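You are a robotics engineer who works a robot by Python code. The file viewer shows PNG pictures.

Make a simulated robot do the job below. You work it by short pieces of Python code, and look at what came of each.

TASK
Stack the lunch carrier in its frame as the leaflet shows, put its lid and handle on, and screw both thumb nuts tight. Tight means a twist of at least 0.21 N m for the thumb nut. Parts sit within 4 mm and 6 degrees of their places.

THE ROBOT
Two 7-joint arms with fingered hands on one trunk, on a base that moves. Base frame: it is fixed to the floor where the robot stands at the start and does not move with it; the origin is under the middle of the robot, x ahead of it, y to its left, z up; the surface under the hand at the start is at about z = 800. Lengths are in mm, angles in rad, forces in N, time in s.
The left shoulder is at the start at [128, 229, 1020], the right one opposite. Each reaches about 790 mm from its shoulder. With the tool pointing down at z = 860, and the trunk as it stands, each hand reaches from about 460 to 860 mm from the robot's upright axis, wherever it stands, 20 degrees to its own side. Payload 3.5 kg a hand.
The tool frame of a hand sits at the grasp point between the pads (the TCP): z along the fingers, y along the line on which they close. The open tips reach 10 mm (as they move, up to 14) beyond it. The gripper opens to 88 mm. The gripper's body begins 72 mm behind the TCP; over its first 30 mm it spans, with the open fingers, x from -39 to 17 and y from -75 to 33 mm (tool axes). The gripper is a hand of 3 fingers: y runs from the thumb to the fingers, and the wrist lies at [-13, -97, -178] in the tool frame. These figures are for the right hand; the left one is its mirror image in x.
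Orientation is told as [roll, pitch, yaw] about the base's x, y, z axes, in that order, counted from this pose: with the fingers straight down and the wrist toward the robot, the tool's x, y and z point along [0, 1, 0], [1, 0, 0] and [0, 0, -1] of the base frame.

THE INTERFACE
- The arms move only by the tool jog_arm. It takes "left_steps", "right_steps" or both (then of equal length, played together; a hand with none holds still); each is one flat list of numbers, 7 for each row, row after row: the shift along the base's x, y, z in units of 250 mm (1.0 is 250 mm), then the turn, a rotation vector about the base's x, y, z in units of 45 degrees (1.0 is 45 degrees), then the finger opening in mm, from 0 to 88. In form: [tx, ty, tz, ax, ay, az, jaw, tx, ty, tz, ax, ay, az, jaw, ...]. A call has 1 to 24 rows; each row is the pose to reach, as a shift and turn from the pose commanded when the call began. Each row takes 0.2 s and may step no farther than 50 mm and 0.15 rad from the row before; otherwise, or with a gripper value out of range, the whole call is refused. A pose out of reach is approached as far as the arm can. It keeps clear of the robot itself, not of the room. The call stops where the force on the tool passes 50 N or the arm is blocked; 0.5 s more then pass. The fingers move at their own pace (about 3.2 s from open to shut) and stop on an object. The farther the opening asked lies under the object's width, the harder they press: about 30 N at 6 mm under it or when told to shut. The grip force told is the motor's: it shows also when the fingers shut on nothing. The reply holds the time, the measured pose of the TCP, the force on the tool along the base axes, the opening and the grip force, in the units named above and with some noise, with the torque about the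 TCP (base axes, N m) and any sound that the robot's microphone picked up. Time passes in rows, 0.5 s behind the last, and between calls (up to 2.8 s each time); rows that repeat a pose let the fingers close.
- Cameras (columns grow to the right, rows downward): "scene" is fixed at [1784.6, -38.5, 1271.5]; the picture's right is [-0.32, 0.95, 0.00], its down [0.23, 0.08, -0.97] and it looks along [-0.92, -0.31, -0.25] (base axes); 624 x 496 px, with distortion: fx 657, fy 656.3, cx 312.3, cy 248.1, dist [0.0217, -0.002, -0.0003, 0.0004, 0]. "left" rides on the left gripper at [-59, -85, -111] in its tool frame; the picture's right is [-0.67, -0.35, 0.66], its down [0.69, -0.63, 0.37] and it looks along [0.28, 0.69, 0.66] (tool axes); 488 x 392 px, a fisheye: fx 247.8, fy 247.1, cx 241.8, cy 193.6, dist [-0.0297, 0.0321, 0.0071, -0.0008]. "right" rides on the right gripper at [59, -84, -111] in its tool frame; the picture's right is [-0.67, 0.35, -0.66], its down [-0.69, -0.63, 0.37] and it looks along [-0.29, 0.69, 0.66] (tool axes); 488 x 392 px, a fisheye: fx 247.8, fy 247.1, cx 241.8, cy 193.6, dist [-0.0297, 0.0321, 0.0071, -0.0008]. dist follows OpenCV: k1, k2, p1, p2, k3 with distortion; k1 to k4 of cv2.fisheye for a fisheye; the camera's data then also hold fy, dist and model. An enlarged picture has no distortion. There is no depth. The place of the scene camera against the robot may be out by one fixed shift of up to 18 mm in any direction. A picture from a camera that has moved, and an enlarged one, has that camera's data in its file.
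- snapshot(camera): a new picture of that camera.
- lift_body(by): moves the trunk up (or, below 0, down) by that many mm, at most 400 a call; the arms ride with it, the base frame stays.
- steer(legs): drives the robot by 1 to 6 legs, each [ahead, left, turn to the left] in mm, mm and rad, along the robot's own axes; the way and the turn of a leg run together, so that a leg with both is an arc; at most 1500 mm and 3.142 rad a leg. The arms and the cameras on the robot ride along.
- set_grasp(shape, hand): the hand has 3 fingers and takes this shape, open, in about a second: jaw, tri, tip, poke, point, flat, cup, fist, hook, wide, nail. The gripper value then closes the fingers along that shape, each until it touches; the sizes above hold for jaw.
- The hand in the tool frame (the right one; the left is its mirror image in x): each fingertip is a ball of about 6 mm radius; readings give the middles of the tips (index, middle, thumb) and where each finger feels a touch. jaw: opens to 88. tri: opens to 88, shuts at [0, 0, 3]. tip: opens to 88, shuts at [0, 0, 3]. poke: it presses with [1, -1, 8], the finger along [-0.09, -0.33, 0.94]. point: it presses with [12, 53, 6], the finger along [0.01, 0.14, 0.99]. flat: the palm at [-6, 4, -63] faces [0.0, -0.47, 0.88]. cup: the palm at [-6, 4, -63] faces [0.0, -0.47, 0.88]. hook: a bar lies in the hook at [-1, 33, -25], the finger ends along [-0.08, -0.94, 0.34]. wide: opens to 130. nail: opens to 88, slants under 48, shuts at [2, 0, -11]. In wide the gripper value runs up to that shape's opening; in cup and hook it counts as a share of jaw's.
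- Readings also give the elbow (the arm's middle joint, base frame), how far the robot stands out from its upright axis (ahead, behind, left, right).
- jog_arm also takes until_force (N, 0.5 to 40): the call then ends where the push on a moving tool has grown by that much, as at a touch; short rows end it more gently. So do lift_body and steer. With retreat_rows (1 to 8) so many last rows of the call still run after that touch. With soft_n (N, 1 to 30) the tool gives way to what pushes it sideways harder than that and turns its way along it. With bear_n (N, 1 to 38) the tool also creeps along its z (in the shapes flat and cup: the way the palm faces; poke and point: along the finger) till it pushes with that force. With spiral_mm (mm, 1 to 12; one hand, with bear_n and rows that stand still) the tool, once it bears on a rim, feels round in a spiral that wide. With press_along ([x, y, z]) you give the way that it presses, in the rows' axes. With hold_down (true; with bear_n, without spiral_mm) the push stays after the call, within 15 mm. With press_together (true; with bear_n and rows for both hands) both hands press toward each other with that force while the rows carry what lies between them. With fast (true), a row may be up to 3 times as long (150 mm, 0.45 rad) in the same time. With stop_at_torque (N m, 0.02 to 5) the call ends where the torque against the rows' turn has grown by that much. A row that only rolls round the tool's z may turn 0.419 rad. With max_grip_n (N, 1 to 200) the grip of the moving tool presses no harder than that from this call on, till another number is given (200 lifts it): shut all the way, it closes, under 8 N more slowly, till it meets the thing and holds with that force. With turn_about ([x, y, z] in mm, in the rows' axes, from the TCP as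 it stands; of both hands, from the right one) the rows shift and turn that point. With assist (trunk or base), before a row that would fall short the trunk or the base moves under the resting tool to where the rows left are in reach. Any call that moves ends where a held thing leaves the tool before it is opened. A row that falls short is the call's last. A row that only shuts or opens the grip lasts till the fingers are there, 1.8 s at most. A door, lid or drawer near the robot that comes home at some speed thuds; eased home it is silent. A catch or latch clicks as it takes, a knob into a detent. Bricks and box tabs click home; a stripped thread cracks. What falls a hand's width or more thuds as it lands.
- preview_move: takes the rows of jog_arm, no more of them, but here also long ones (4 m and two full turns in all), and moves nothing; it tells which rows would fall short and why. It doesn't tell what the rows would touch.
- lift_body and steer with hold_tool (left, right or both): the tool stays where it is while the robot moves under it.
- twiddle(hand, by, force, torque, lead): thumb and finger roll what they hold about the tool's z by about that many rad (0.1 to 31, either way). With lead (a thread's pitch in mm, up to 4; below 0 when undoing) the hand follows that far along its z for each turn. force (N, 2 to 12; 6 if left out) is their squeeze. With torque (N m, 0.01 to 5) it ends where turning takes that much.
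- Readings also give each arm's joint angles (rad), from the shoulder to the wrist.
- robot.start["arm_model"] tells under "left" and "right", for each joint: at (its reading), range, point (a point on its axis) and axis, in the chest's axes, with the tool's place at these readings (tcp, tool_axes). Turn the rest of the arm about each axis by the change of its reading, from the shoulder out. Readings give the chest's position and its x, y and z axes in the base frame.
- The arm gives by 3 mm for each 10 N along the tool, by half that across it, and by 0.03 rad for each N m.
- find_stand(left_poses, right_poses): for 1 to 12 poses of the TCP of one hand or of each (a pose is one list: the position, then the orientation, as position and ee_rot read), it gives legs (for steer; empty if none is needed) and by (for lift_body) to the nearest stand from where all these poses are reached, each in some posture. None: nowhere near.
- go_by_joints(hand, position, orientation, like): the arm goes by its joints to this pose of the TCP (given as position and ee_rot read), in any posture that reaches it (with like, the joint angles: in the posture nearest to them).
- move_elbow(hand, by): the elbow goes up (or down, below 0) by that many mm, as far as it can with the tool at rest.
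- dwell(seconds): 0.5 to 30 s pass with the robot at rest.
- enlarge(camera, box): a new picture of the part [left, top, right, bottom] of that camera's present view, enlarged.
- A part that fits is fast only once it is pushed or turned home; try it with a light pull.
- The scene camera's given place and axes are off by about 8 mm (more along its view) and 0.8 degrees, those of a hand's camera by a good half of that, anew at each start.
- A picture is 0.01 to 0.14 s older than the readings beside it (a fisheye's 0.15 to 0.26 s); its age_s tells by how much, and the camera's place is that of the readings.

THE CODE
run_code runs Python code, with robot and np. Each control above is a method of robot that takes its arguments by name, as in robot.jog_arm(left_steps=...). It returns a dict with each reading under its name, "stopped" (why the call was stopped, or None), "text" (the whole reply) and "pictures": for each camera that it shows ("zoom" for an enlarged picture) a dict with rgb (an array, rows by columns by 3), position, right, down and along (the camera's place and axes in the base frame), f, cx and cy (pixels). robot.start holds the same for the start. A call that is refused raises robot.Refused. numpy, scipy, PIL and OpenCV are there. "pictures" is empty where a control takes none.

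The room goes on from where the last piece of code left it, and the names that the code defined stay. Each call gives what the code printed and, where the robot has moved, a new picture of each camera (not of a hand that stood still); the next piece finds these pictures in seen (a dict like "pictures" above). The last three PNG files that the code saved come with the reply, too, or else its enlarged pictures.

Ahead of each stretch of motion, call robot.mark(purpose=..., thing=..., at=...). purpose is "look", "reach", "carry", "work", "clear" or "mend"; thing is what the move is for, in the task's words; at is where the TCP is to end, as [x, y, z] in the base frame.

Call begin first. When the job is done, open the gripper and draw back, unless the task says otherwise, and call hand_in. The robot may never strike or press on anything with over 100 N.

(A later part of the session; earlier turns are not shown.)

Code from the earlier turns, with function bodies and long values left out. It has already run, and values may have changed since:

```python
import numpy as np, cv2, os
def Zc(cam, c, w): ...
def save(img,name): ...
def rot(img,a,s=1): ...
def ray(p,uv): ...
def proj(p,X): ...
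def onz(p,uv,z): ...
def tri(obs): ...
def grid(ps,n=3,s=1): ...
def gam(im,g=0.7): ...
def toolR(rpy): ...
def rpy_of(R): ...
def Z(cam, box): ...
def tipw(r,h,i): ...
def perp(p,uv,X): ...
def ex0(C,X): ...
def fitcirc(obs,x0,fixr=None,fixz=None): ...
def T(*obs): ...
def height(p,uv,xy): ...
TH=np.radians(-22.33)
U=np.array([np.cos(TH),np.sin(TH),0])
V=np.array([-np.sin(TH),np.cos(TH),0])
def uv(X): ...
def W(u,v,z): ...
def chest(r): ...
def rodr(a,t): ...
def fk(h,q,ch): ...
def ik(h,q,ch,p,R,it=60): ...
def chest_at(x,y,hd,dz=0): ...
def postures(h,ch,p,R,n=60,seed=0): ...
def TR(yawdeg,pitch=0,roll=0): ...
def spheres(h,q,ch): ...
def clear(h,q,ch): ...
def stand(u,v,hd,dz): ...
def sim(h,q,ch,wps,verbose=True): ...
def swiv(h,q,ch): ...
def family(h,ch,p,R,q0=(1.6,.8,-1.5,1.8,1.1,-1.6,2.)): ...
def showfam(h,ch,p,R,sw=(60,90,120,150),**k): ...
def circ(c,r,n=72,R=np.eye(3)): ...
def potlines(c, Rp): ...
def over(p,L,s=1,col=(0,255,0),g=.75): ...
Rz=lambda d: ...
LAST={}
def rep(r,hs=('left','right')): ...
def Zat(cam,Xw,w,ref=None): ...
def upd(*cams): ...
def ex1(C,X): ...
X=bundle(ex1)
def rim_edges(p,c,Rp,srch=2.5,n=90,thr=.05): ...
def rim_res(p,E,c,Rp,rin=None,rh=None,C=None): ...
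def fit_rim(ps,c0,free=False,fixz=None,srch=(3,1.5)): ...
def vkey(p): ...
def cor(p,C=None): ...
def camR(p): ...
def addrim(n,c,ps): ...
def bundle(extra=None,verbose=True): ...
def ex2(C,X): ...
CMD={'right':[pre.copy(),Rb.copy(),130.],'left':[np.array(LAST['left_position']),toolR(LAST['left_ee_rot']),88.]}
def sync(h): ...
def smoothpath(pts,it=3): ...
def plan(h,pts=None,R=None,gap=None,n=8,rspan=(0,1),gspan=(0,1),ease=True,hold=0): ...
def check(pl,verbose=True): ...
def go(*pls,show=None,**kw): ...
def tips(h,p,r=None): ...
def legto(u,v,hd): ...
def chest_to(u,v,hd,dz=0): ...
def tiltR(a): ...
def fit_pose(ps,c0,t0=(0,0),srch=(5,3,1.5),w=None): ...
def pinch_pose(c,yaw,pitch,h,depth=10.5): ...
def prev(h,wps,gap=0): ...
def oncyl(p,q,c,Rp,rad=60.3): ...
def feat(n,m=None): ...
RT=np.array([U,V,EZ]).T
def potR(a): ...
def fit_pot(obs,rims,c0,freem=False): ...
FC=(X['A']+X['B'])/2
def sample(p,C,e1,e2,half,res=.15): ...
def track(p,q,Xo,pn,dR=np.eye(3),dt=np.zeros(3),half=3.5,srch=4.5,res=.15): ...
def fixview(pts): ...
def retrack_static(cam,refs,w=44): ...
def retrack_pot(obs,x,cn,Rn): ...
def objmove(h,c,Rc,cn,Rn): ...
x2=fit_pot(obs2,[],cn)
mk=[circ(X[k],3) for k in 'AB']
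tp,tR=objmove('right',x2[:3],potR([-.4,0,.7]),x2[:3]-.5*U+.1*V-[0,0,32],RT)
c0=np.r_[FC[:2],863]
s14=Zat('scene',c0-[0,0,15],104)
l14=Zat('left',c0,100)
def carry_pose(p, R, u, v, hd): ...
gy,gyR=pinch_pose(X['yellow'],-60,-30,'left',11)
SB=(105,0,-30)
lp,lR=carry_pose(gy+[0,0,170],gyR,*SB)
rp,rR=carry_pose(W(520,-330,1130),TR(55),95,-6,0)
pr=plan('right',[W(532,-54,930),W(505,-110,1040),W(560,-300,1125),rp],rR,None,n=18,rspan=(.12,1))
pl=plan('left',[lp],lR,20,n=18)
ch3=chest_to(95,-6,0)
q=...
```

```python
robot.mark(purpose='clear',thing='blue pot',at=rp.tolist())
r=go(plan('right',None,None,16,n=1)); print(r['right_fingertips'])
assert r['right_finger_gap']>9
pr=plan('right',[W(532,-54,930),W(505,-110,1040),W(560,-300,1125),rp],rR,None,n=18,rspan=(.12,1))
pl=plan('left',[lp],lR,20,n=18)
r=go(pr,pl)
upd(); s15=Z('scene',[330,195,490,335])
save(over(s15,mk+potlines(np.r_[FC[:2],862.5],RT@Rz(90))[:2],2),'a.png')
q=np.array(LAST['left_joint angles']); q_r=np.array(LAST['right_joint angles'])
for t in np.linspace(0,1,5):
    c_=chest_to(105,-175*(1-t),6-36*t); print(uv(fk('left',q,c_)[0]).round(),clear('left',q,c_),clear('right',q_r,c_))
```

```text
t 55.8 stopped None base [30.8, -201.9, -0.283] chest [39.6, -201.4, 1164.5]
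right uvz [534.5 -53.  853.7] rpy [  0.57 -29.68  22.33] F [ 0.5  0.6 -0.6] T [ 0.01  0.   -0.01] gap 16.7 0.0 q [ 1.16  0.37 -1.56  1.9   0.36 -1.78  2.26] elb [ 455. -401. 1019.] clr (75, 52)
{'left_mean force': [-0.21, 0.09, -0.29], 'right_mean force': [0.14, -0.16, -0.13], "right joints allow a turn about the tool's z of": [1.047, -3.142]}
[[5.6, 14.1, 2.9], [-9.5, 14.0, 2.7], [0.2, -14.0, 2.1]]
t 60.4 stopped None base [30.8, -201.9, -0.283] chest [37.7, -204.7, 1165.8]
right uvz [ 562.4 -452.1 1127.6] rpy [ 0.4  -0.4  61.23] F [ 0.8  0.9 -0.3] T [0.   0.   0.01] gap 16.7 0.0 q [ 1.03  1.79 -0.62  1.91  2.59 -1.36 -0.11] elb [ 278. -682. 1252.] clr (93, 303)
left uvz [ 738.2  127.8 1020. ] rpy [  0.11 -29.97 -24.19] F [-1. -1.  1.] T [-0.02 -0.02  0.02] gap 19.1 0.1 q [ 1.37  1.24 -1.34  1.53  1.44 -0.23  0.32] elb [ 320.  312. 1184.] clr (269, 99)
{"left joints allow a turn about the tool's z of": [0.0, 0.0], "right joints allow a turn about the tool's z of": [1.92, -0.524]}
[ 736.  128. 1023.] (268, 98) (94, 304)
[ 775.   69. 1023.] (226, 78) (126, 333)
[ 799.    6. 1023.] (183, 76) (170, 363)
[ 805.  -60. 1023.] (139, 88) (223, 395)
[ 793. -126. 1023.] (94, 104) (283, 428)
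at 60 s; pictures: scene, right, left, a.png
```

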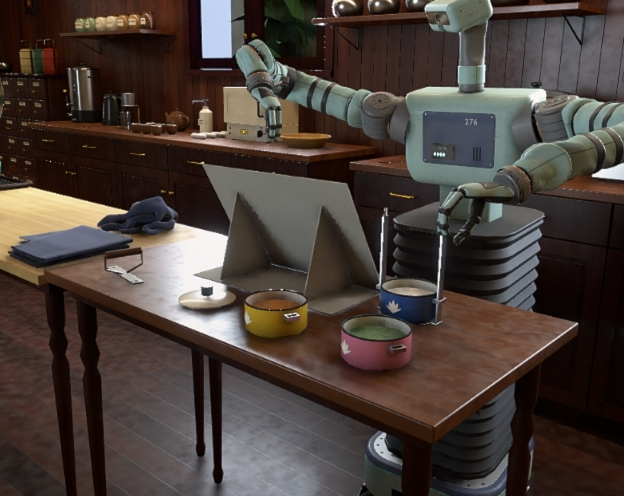

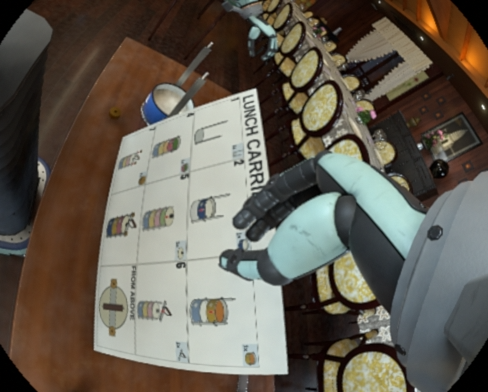

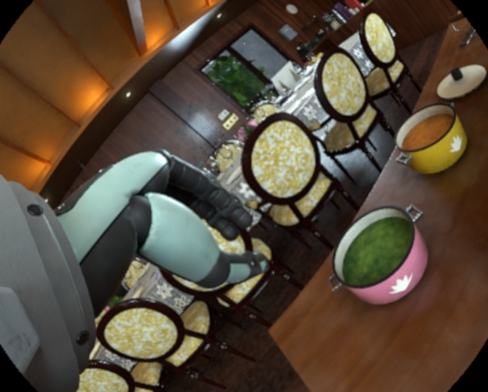

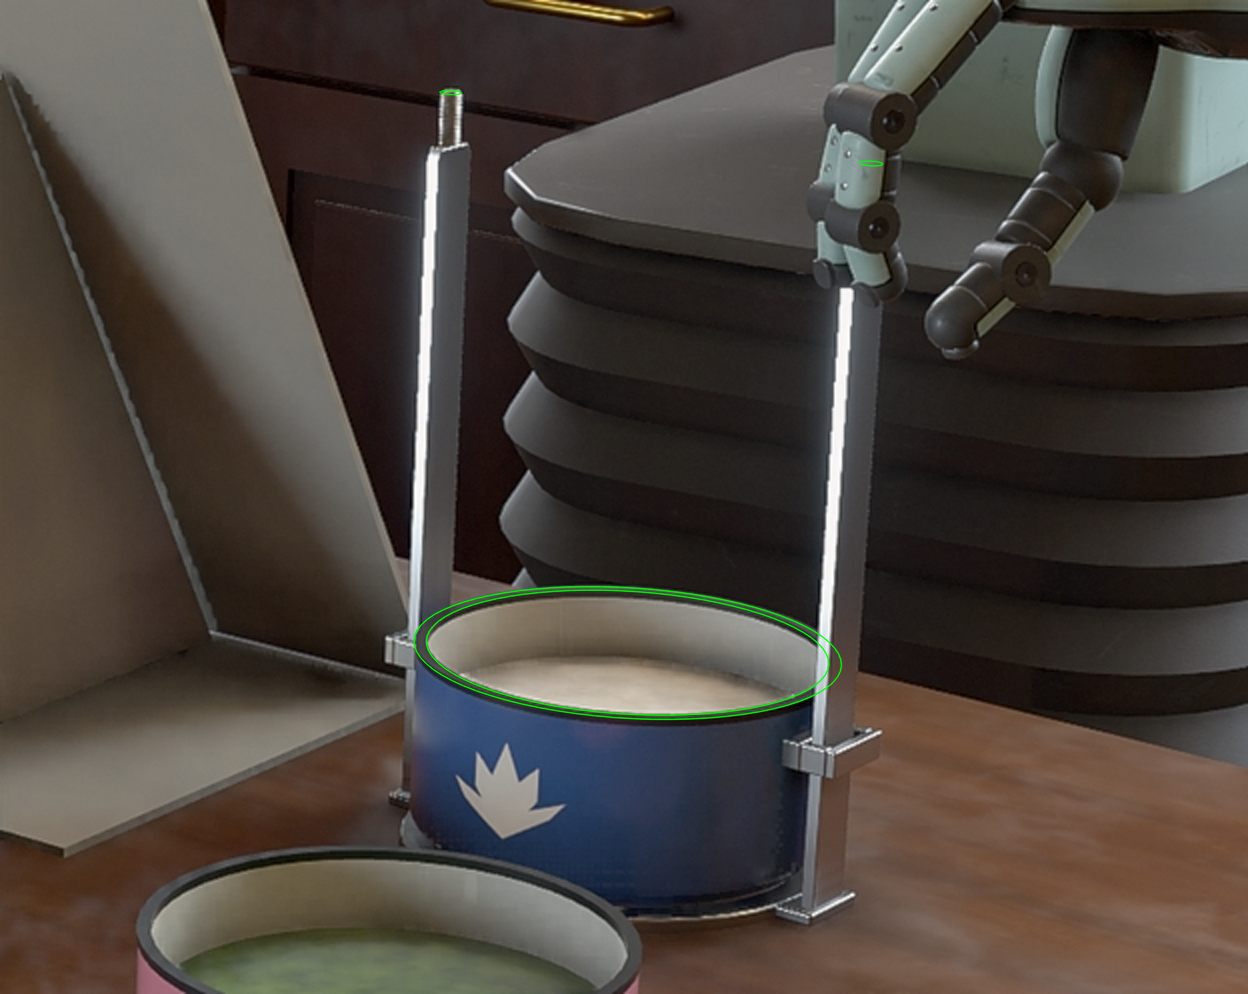

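```python
l15_pink=Zat('left',X['pink'],110); l15_yel=Zat('left',X['yellow'],80); l15_lid=Zc('left',(460,80),54)
robot.mark(purpose='reach',thing='yellow pot',at=gy.tolist())
r=rep(robot.steer(legs=[legto(105,-4,-30)])); assert r['stopped'] is None
sync('left'); sync('right')
pl=plan('left',gy+[0,0,36],gyR,20,n=7); check(pl)
```

```text
t 62.4 stopped None base [95.1, -39.8, -0.921] chest [102.8, -48.5, 1166.1]
left uvz [ 794.7 -135.8 1020. ] rpy [  0.   -30.14 -60.81] F [ 0.4 -0.9  0.2] T [0.03 0.02 0.01] gap 19.1 0.0 q [ 1.37  1.24 -1.34  1.53  1.44 -0.23  0.33] elb [ 569.  257. 1186.] clr (86, 102)
right uvz [ 309.1 -496.1 1129.1] rpy [ 0.29 -0.52 24.56] F [-1.1  0.4  0.9] T [-0.02  0.    0.  ] gap 16.7 0.1 q [ 1.03  1.79 -0.62  1.91  2.59 -1.36 -0.11] elb [ -59. -515. 1252.] clr (286, 434)
left step 23.3 0.002 clear [85 61] err 0.000 [ 1.05  1.04 -1.2   1.36  1.05 -0.08  0.4 ] | every row is in reach
at 62 s; pictures: scene, right, left, 252_zoom.png, 253_zoom.png, 254_zoom.png
```

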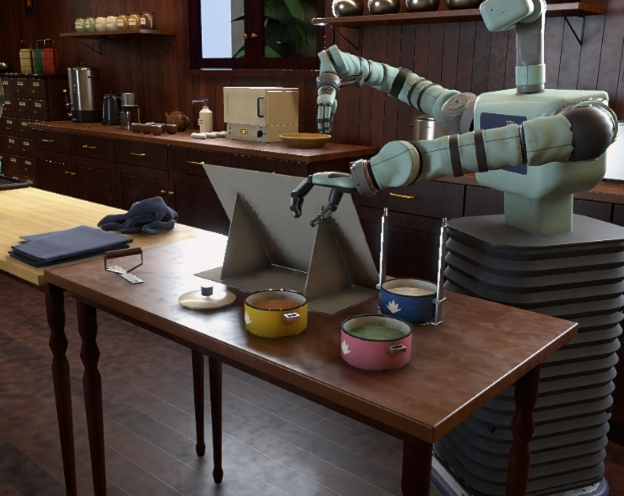

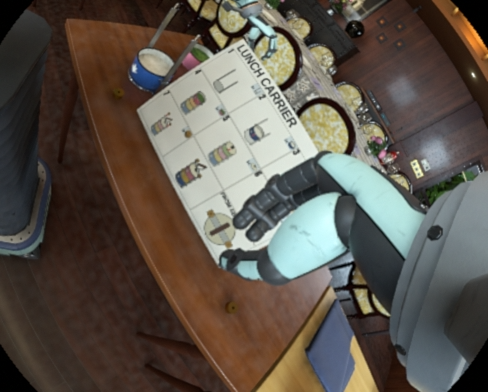

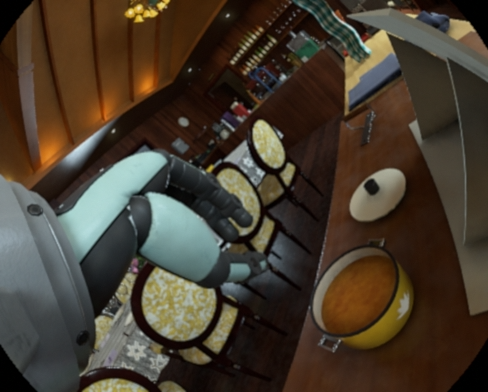

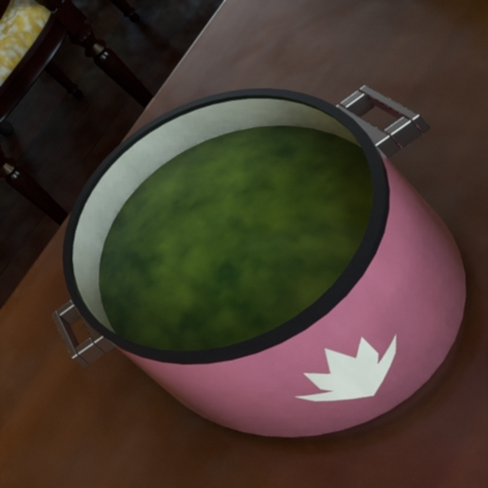

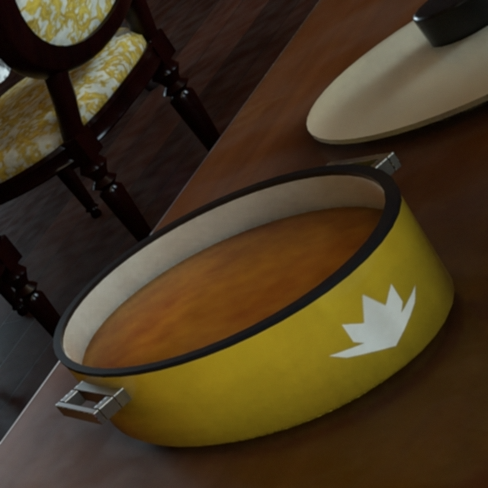

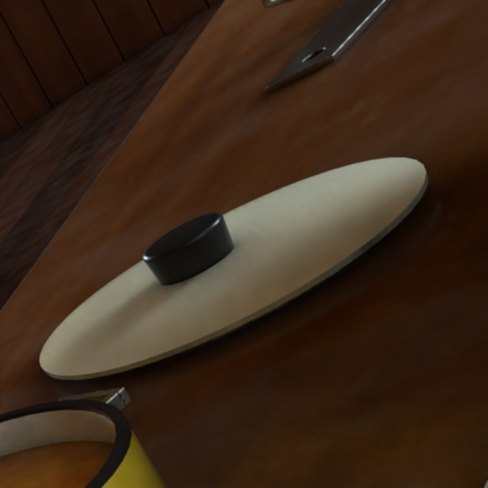

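```python
upd(); l16_yel=Zat('left',X['yellow'],120); l16_lid=Zc('left',(377,193),70); l16_han=Zc('left',(364,128),50)
r=go(pl); print(r['left_fingertips'])
upd(); st17=dict(LAST); l17=Zat('left',X['yellow'],170); s17=Zat('scene',gy+[0,0,20],104)
for p in (l15_yel,l16_yel,l17): c1=fit_rim([p],X['yellow'],fixz=858.7,srch=(5,3,1.5))
c1=fit_rim([l17],X['yellow'],srch=(5,3,1.5))
fit_rim([l15_pink],X['pink'],fixz=858.7,srch=(5,3,1.5))
L=potlines(X['yellow'],Rz(47.5))
save(grid([over(l17,L+tips('left',l17),1.4),over(s17,L+tips('left',s17),1.4)],2),'a.png')
```

```text
t 64.1 stopped None base [95.1, -39.8, -0.921] chest [100.6, -49.6, 1166.0]
left uvz [ 792.3 -133.8  886.3] rpy [  0.   -29.79 -60.12] F [-0.9  0.3 -0.2] T [-0.01  0.01 -0.01] gap 19.1 0.0 q [ 1.03  1.05 -1.18  1.38  1.07 -0.09  0.38] elb [ 562.  245. 1092.] clr (105, 58)
{"left joints allow a turn about the tool's z of": [0.0, 0.0]}
[[-4.9, 16.0, 3.2], [8.5, 16.5, 2.3], [-0.4, -16.1, 2.8]]
[ 693.582 -483.888  857.454   56.72     1.5  ] [ 825.42  -184.082  857.454] [83] [0.12]
[ 688.439 -491.177  858.138   56.72     1.5  ] [ 823.432 -192.778  858.138] [90] [0.08]
[ 686.073 -476.776  858.7     56.72     1.5  ] [ 815.771 -180.357  858.7  ] [52] [0.79]
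[ 693.636 -483.059  851.59    56.72     1.5  ] [ 825.154 -183.295  851.59 ] [62] [0.11]
[ 763.804 -270.079  857.214   56.72     1.5  ] [809.141  40.374 857.214] [77] [0.1]
at 64 s; pictures: scene, left, a.png
```

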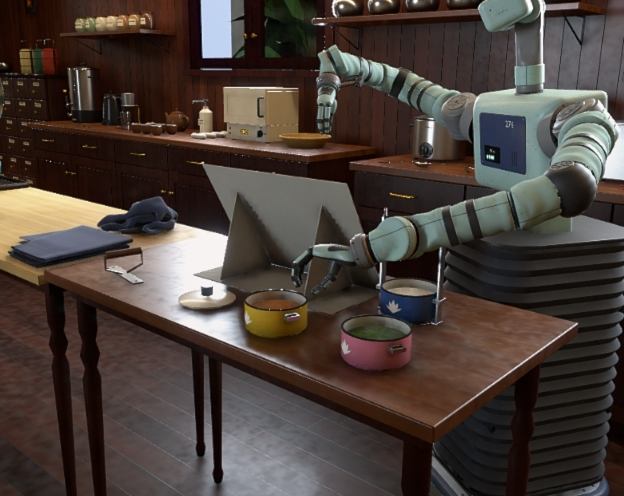

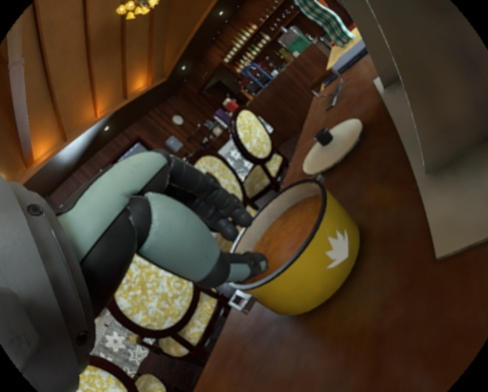

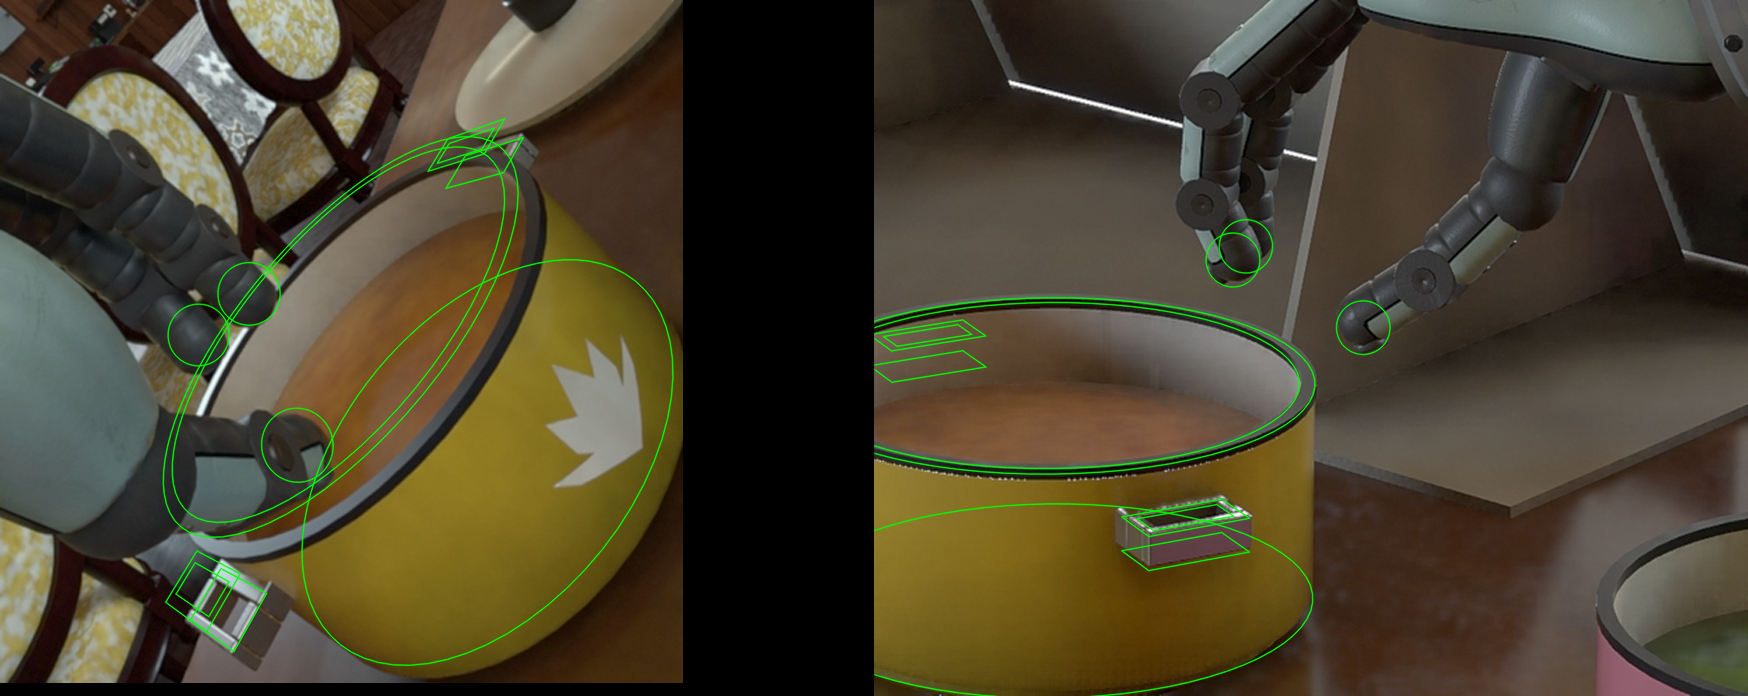

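```python
off=np.array(LAST['left_position'])-CMD['left'][0]; CMD['left'][0]+=off*.7
r=go(plan('left',gy+.2*U-.4*V,gyR,20,n=4),until_force=6); assert r['stopped'] is None
r=go(plan('left',None,None,0,n=1,hold=1)); print(r['left_fingertips'])
assert r['left_grasp_force']>20 and all(t is not None for t in r['left_touch'])
robot.mark(purpose='carry',thing='yellow pot into the frame',at=W(547,3,908).tolist())
r=go(plan('left',CMD['left'][0]+[0,0,30],None,None,n=5,hold=2)); print(r['left_fingertips'])
upd(); c0=X['yellow']+[0,0,30]; l18=Zat('left',c0-[0,0,20],170); s18=Zat('scene',c0-[0,0,10],104)
L=potlines(c0,Rz(47.5))
save(grid([over(l18,L,1.4),over(s18,L,1.4)],2),'a.png')
```

```text
t 65.9 stopped None base [95.1, -39.8, -0.921] chest [100.5, -49.7, 1166.0]
left uvz [ 795.  -135.4  852.2] rpy [  0.   -29.97 -59.95] F [ 0.4 -0.6  1. ] T [-0.03 -0.01  0.  ] gap 19.1 0.0 q [ 1.03  0.99 -1.25  1.27  1.05  0.01  0.34] elb [ 563.  231. 1078.] clr (117, 57)
{"left joints allow a turn about the tool's z of": [0.0, 0.0]}
t 68.1 stopped None base [95.1, -39.8, -0.921] chest [101.0, -49.9, 1166.0]
left uvz [ 795.1 -135.2  851.4] rpy [  0.   -29.51 -59.95] F [ 0.1  0.3 -0.1] T [0.14 0.03 0.  ] gap 0.2 29.2 q [ 1.03  0.99 -1.25  1.28  1.05  0.    0.34] elb [ 560.  236. 1080.] clr (117, 58)
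{'left_mean force': [0.11, -0.02, 0.12], 'left_touch': [[-6.2, 3.3, -1.7], [8.3, 2.9, 1.3], [-0.1, -2.7, 3.1]], 'right_mean force': [0.07, -0.11, -0.04], "left joints allow a turn about the tool's z of": [0.0, 0.0]}
[[-5.8, 3.8, 2.7], [7.6, 5.5, 3.8], [0.4, -6.1, 2.4]]
t 69.5 stopped None base [95.1, -39.8, -0.921] chest [101.1, -49.9, 1166.0]
left uvz [ 794.7 -133.7  881.3] rpy [  0.   -29.51 -59.95] F [-0.3  1.1 -3.2] T [ 0.14  0.1  -0.03] gap 0.0 29.7 q [ 1.04  1.04 -1.2   1.36  1.07 -0.09  0.38] elb [ 563.  247. 1092.] clr (107, 59)
{'left_mean force': [0.14, -0.08, -3.75], 'left_touch': [[-6.2, 2.2, -2.0], [8.6, 3.8, 1.7], [0.0, -3.6, 2.9]], 'right_mean force': [-0.23, 0.13, -0.27], "left joints allow a turn about the tool's z of": [0.0, 0.0]}
[[-5.8, 3.8, 2.7], [8.2, 5.8, 3.0], [0.4, -6.1, 2.4]]
at 70 s; pictures: scene, left, a.png
```

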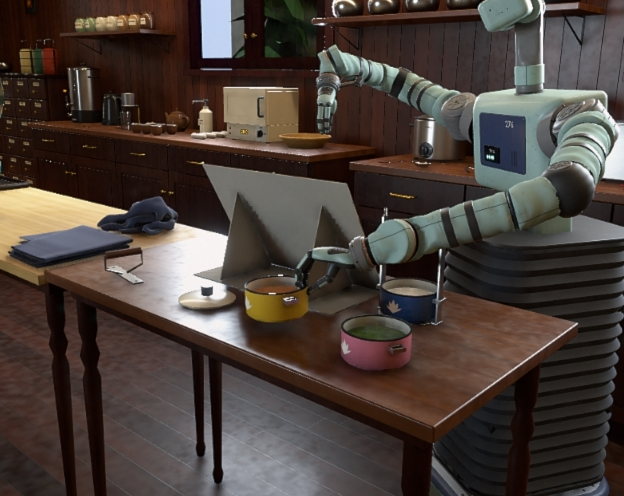

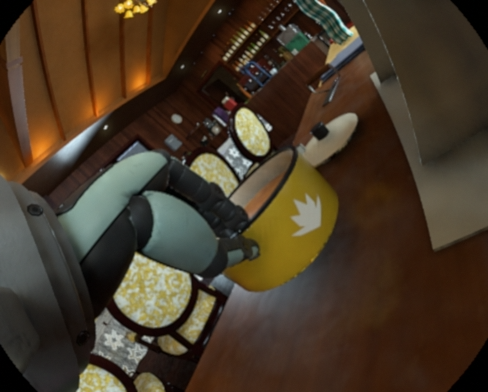

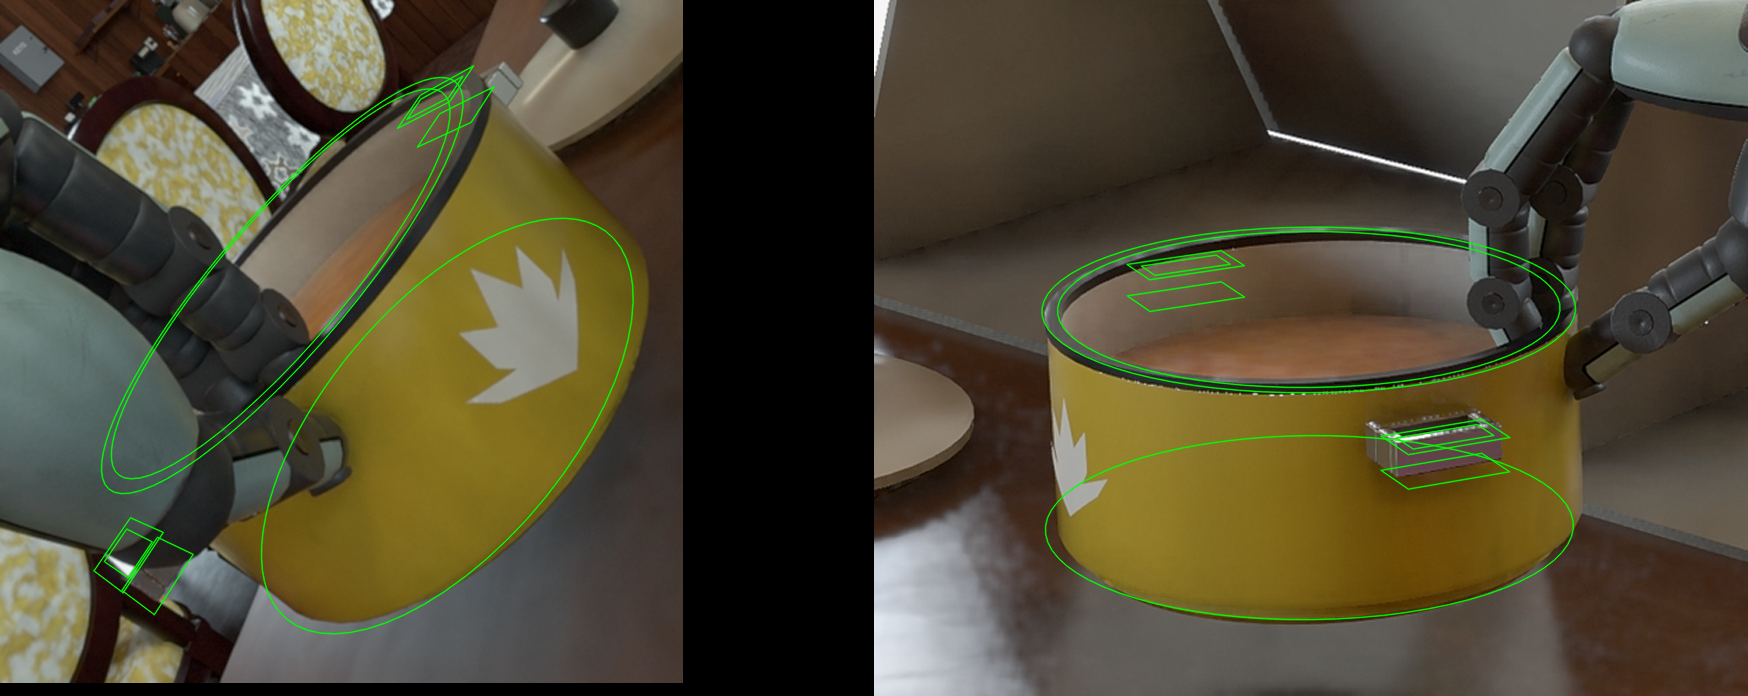

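```python
pl=plan('left',[W(790,-115,1020),W(690,-10,1095)],TR(-46,-32),None,n=12,rspan=(.2,1)); check(pl)
r=go(pl); assert r['stopped'] is None and r['left_ft_force'][2]<-2
r=rep(robot.steer(legs=[legto(92,-6,0)],hold_tool='left')); assert r['stopped'] is None
sync('left'); sync('right')
pl=plan('left',[W(560,3,1095),W(546,2,1080)],TR(-38,-32),None,n=9,hold=2); check(pl)
```

```text
left step 30.9 0.033 clear [98 61] err 0.000 [ 0.71  1.75 -0.56  2.26  0.84 -0.64  1.35] | every row is in reach
t 72.5 stopped None base [95.1, -39.8, -0.921] chest [101.0, -48.2, 1165.8]
left uvz [ 690.2  -10.1 1096.2] rpy [ -0.29 -31.74 -46.14] F [ 0.2 -0.9 -4.2] T [0.14 0.11 0.01] gap 0.0 30.2 q [ 0.75  1.78 -0.6   2.26  0.84 -0.62  1.36] elb [ 474.  397. 1235.] clr (131, 65)
{'left_touch': [[-6.6, 4.4, -2.8], [9.0, 2.6, 1.9], [0.5, -2.7, 3.3]], "left joints allow a turn about the tool's z of": [0.175, -1.222]}
t 77.4 stopped None base [84.4, -42.7, -0.386] chest [93.4, -46.2, 1165.3]
left uvz [ 690.   -11.9 1096.3] rpy [  0.29 -31.8  -46.31] F [-0.6  0.7 -4. ] T [0.17 0.12 0.05] gap 0.0 29.3 q [ 1.36  0.83 -0.95  1.73  1.16 -0.77  0.74] elb [ 431.  364. 1142.] clr (129, 66)
right uvz [ 520.2 -332.2 1128.6] rpy [ 0.52 -0.46 54.93] F [-0.2 -0.6  0. ] T [0.03 0.   0.03] gap 16.7 0.1 q [ 1.03  1.8  -0.61  1.91  2.59 -1.36 -0.12] elb [ 211. -530. 1252.] clr (118, 207)
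{'left_touch': [[-6.3, 5.6, -2.9], [10.1, 3.9, 0.8], [0.2, -3.5, 3.2]]}
left step 20.8 0.02 clear [119  47] err 0.000 [ 1.19  0.9  -0.88  2.36  0.88 -1.35  1.46] | every row is in reach
at 77 s; pictures: scene, right, left
```

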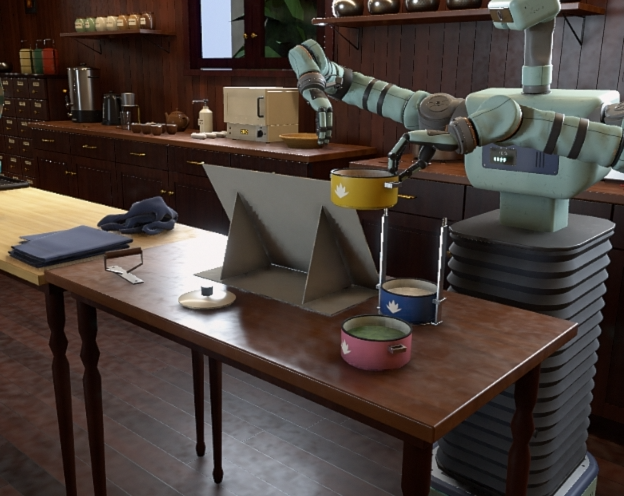

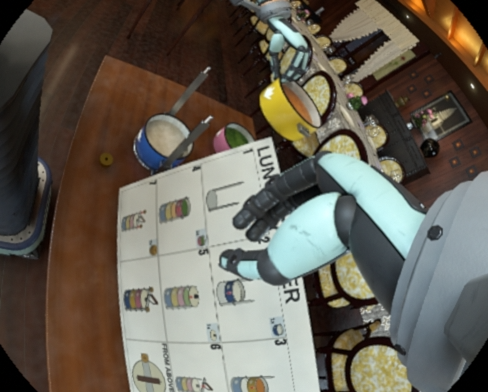

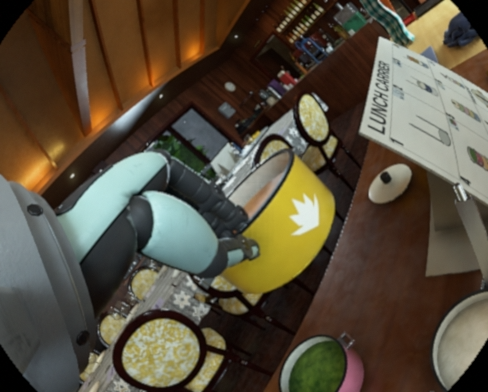

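```python
r=go(pl); upd()
c0=np.array(LAST['left_position'])+58.7*(Rz(-40)@U)+[0,0,9]
def potviews(c0,hold,other):
    far='A' if other=='right' else 'B'
    d=dict(s=Zat('scene',c0-[0,0,35],104),em=Zat(hold,c0+RT@feat('mNt')-[0,0,14],70),hA=Zat(hold,X['A'],44),hB=Zat(hold,X['B'],44),
           oe=Zat(other,c0+RT@[-25,-45 if far=='A' else 45,-20],56),os=Zat(other,FC,64),on=Zat(other,(X['nut1']+X['BL'])/2,50))
    save(gam(cv2.resize(d['s']['rgb'],None,fx=2,fy=2,interpolation=cv2.INTER_CUBIC)),'a.png'); save(gam(grid([d[k] for k in ('em','hA','hB','oe','os','on')])),'b.png'); return d
dy=potviews(c0,'left','right')
```

```text
t 80.3 stopped None base [84.3, -42.7, -0.386] chest [93.2, -46.0, 1165.3]
left uvz [ 545.2    3.5 1078.8] rpy [  0.11 -32.03 -38.17] F [ 1.1  0.  -3.7] T [ 0.13  0.17 -0.01] gap 0.0 29.8 q [ 1.16  0.91 -0.86  2.38  0.88 -1.35  1.44] elb [ 400.  403. 1106.] clr (143, 101)
{'left_mean force': [-0.04, 0.07, -3.84], 'left_touch': [[-4.9, 5.1, -3.3], [10.0, 2.4, 0.6], [0.0, -2.5, 3.4]], 'right_mean force': [-0.23, 0.03, -0.1], "left joints allow a turn about the tool's z of": [0.698, -0.873]}
at 80 s; pictures: scene, left, a.png, b.png
```

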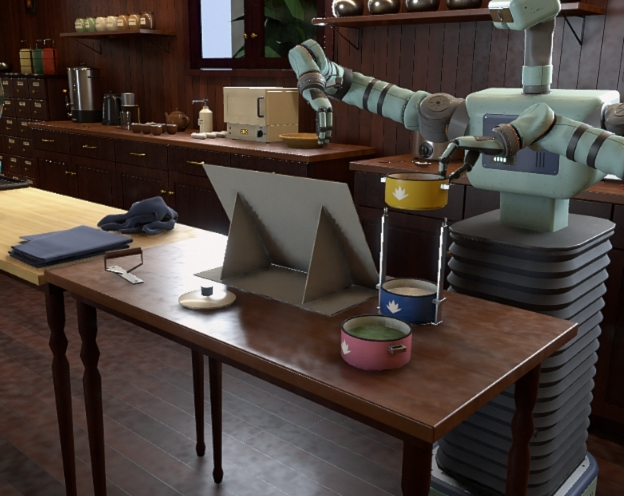

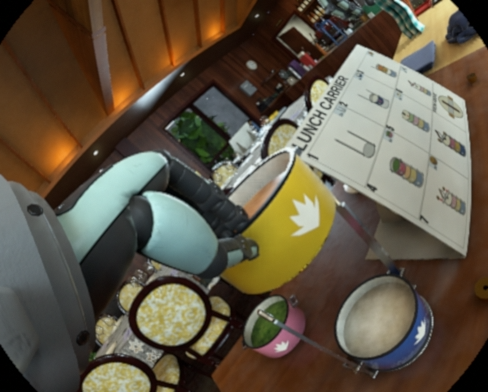

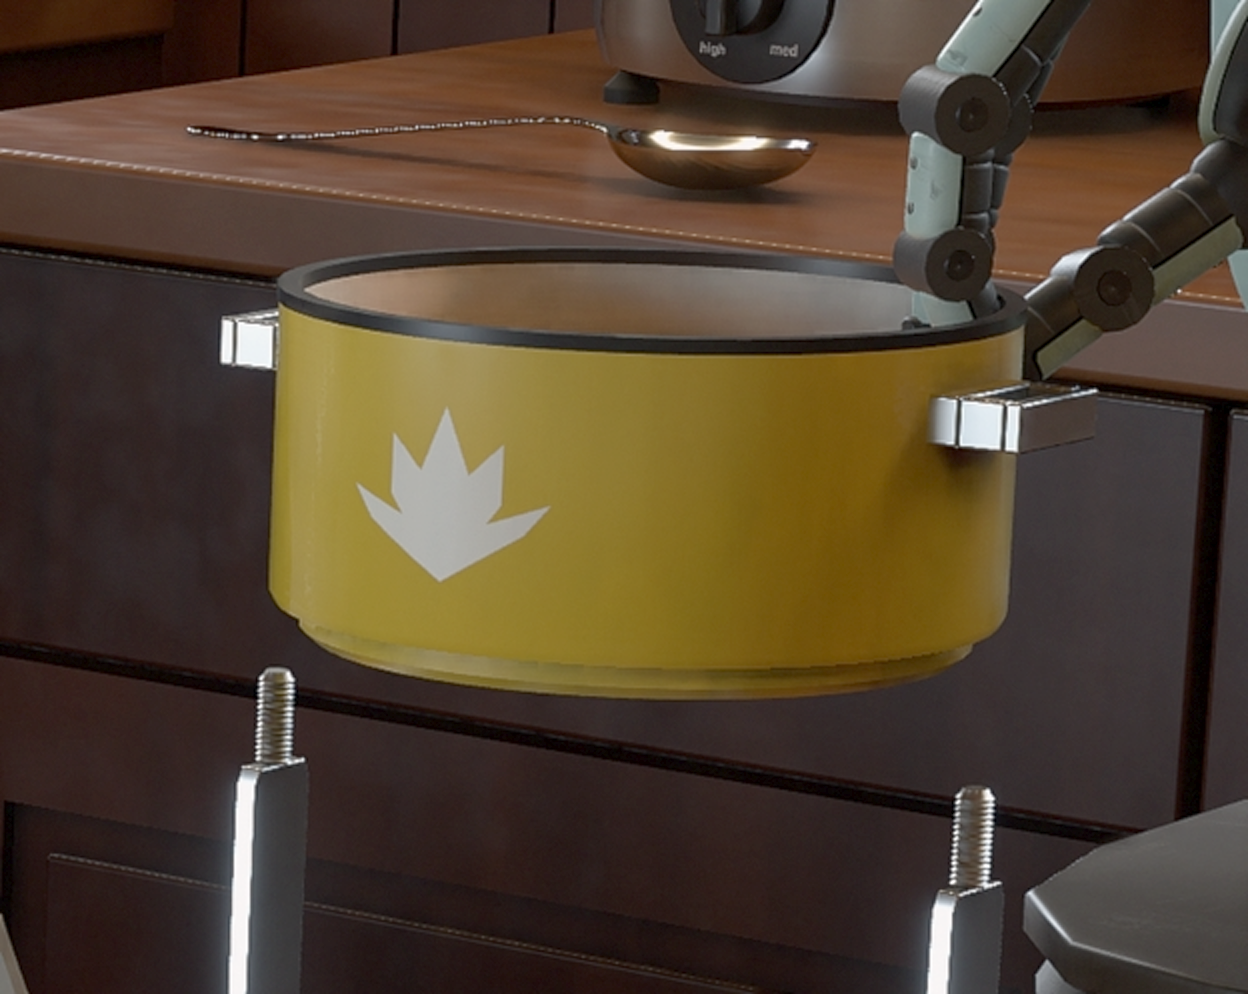

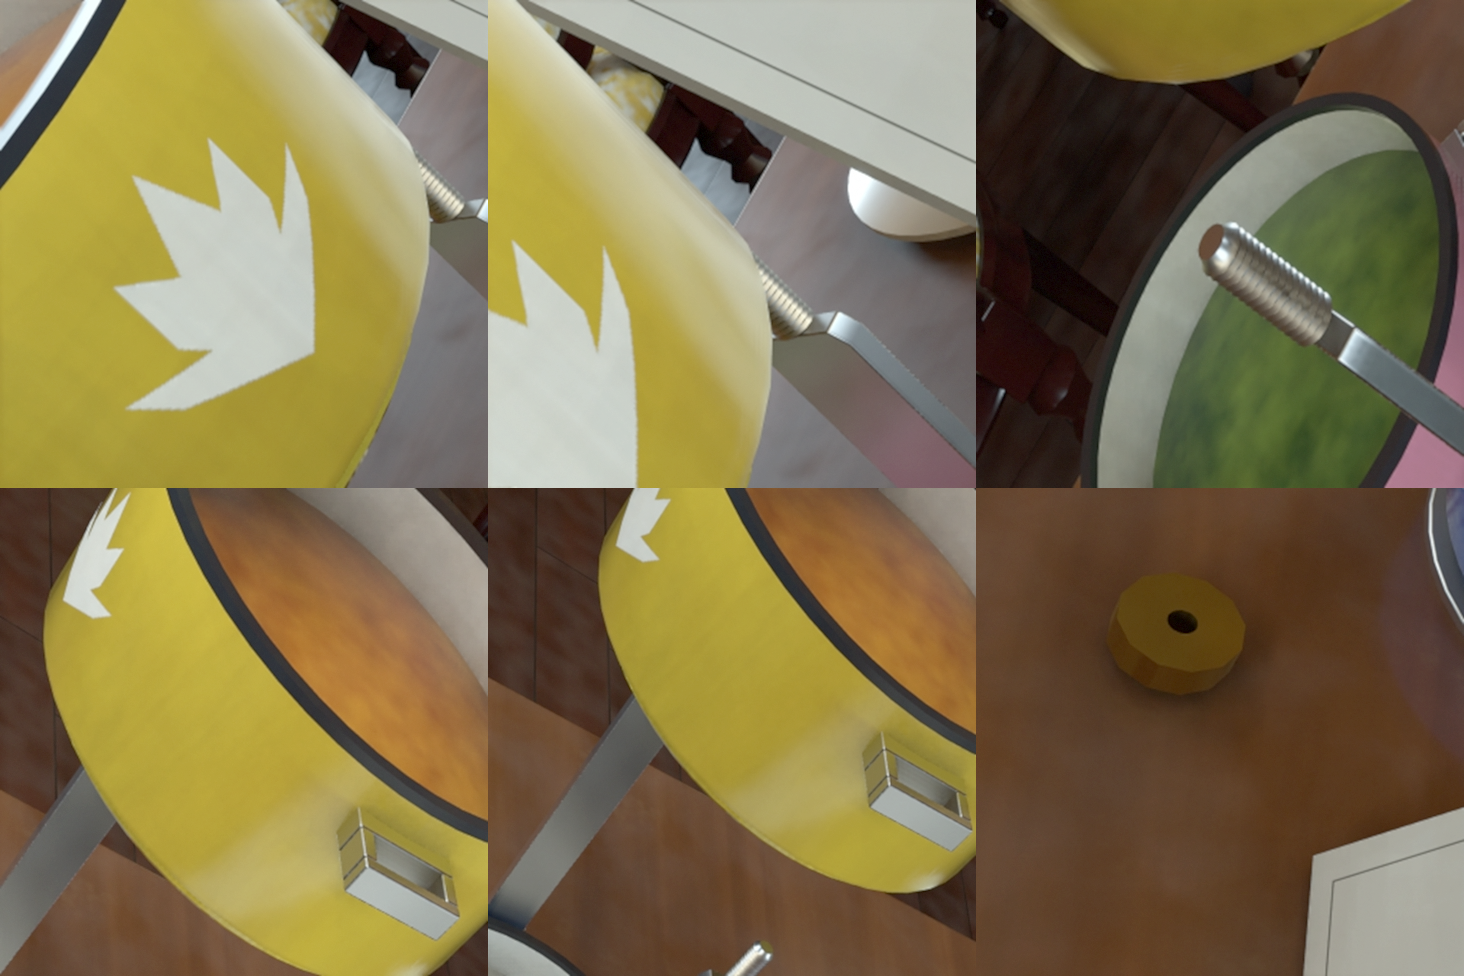

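```python
d=dy; h2=lambda a,b:((a+.5)/2-.5,(b+.5)/2-.5)
for p,q,n in [(d['s'],h2(276,670),'A'),(d['s'],h2(975,789),'B'),(d['hB'],(236,241),'B'),(d['os'],(279,456),'A'),(d['on'],(206,134),'nut1'),(d['on'],(338,367),'BL')]: print(p['cam'],n,uv(perp(cor(p),q,X[n])))
fixview([(d['os'],(279,456),X['A']),(d['on'],(206,134),X['nut1']),(d['on'],(338,367),X['BL'])])
fixview([(d['hB'],(236,241),X['B'])])
obs=[(d['s'],n,h2(*q)) for n,q in [('mFt',(447,405)),('mFb',(440,581)),('mFA',(356,483)),('mFB',(550,505)),('eBFt',(1019,405)),('eBNt',(1098,389)),('eBFb',(1018,454)),('eBNb',(1096,436)),('eAFt',(222,318)),('eAFb',(221,365))]]
obs+=[(d['em'],'mNt',(132,175)),(d['em'],'mNb',(314,351)),(d['em'],'mNA',(287,142)),(d['em'],'mNB',(126,409)),(d['oe'],'eANt',(359,383)),(d['oe'],'eAFt',(458,428)),(d['oe'],'eANb',(345,403)),(d['oe'],'eAFb',(437,453)),(d['oe'],'mNb',(64,110)),(d['oe'],'mNA',(111,128))]
x=fit_pot(obs,[],c0)
```

```text
scene A [ 0.191 -0.139 -0.392]
scene B [-0.045  0.185 -0.247]
left B [ 0.208 -0.966  0.367]
right A [-1.608 -0.28  -1.56 ]
right nut1 [-2.36   0.195 -0.19 ]
right BL [-2.514  0.18  -0.456]
right view [-1.68   0.12   0.178  0.    -0.125  0.136] [0.4, 0.2, 0.1]
left view [ 0.141 -0.824  0.285  0.024  0.004 -0.004] [0.1]
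res [0.2, 0.3, 0.3, 0.1, 0.5, 0.5, 0.3, 0.6, 1.3, 1.4, 0.3, 0.3, 0.3, 0.3, 2.3, 0.7, 0.3, 0.6, 0.4, 0.4] []
pot [ 591.936  -32.085 1086.468] rot uvz [ 1.076 -1.004  2.3  ] 
B ear bottom - stud top [-2.238  1.881 56.465]
A ear bottom - stud top [ 3.251  2.252 54.017]
at 80 s; pictures: none, as the robot has not moved
```

```python
obs=[o for o in obs if not(o[1]=='eANt')]; x=fit_pot(obs,[],c0)
cn=FC+[0,0,22]
tp,tR=objmove('left',x[:3],potR(x[3:6]),cn,RT); print(uv(tp))
r=go(plan('left',[tp+[0,0,38],tp],tR,None,n=7,rspan=(0,.3),hold=1),until_force=3)
upd()
refsR2=[(dy['on'],(206,134),'nut1'),(dy['on'],(338,367),'BL')]; refsL2=[(dy['hB'],(236,241),'B')]
retrack_static('right',refsR2); retrack_static('left',refsL2)
obs2,cache=retrack_pot(obs,x,cn,RT); x2=fit_pot(obs2,[],cn)
e_=[Zat('right',X['A'],44),Zat('left',X['B'],50),Zat('left',X['A'],50)]
save(over(cache[('scene','')],mk,2),'a.png'); save(grid([over(p,mk) for p in e_]),'b.png')
```

```text
res [0.2, 0.2, 0.2, 0.2, 0.5, 0.5, 0.2, 0.5, 1.3, 1.4, 0.3, 0.3, 0.3, 0.3, 0.7, 0.4, 0.7, 0.3, 0.5] []
pot [ 591.941  -32.053 1086.49 ] rot uvz [ 1.042 -0.995  2.304] 
B ear bottom - stud top [-2.239  1.904 56.447]
A ear bottom - stud top [ 3.257  2.273 54.079]
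[ 547.116    1.947 1029.63 ]
t 82.8 stopped None base [84.3, -42.7, -0.386] chest [93.2, -45.9, 1165.4]
left uvz [ 548.4    3.2 1028.3] rpy [ -1.72 -31.8  -39.32] F [ 0.1 -0.2 -3. ] T [ 0.14  0.16 -0.01] gap 0.0 30.0 q [ 1.03  0.9  -0.92  2.34  0.71 -1.18  1.36] elb [ 382.  408. 1071.] clr (125, 78)
{'left_touch': [[-5.8, 5.0, -3.0], [9.5, 3.4, 0.9], [0.1, -2.9, 3.0]], "left joints allow a turn about the tool's z of": [0.698, -1.396]}
nut1 0.99 BL 1.0 right view [-1.139 -0.262 -0.474  0.018 -0.132  0.015] [0.1, 0.2]
B 0.47 16 of 19
res [0.1, 0.1, 0.4, 0.1, 0.5, 0.1, 0.3, 0.4, 0.4, 0.3, 0.3, 0.2, 0.6, 1.8, 0.8, 1.1] []
pot [ 592.768  -34.062 1036.738] rot uvz [ 0.401  0.049 -0.708] 
B ear bottom - stud top [ 1.865 -0.244  5.953]
A ear bottom - stud top [0.193 0.007 5.058]
at 83 s; pictures: scene, left, a.png, b.png
```

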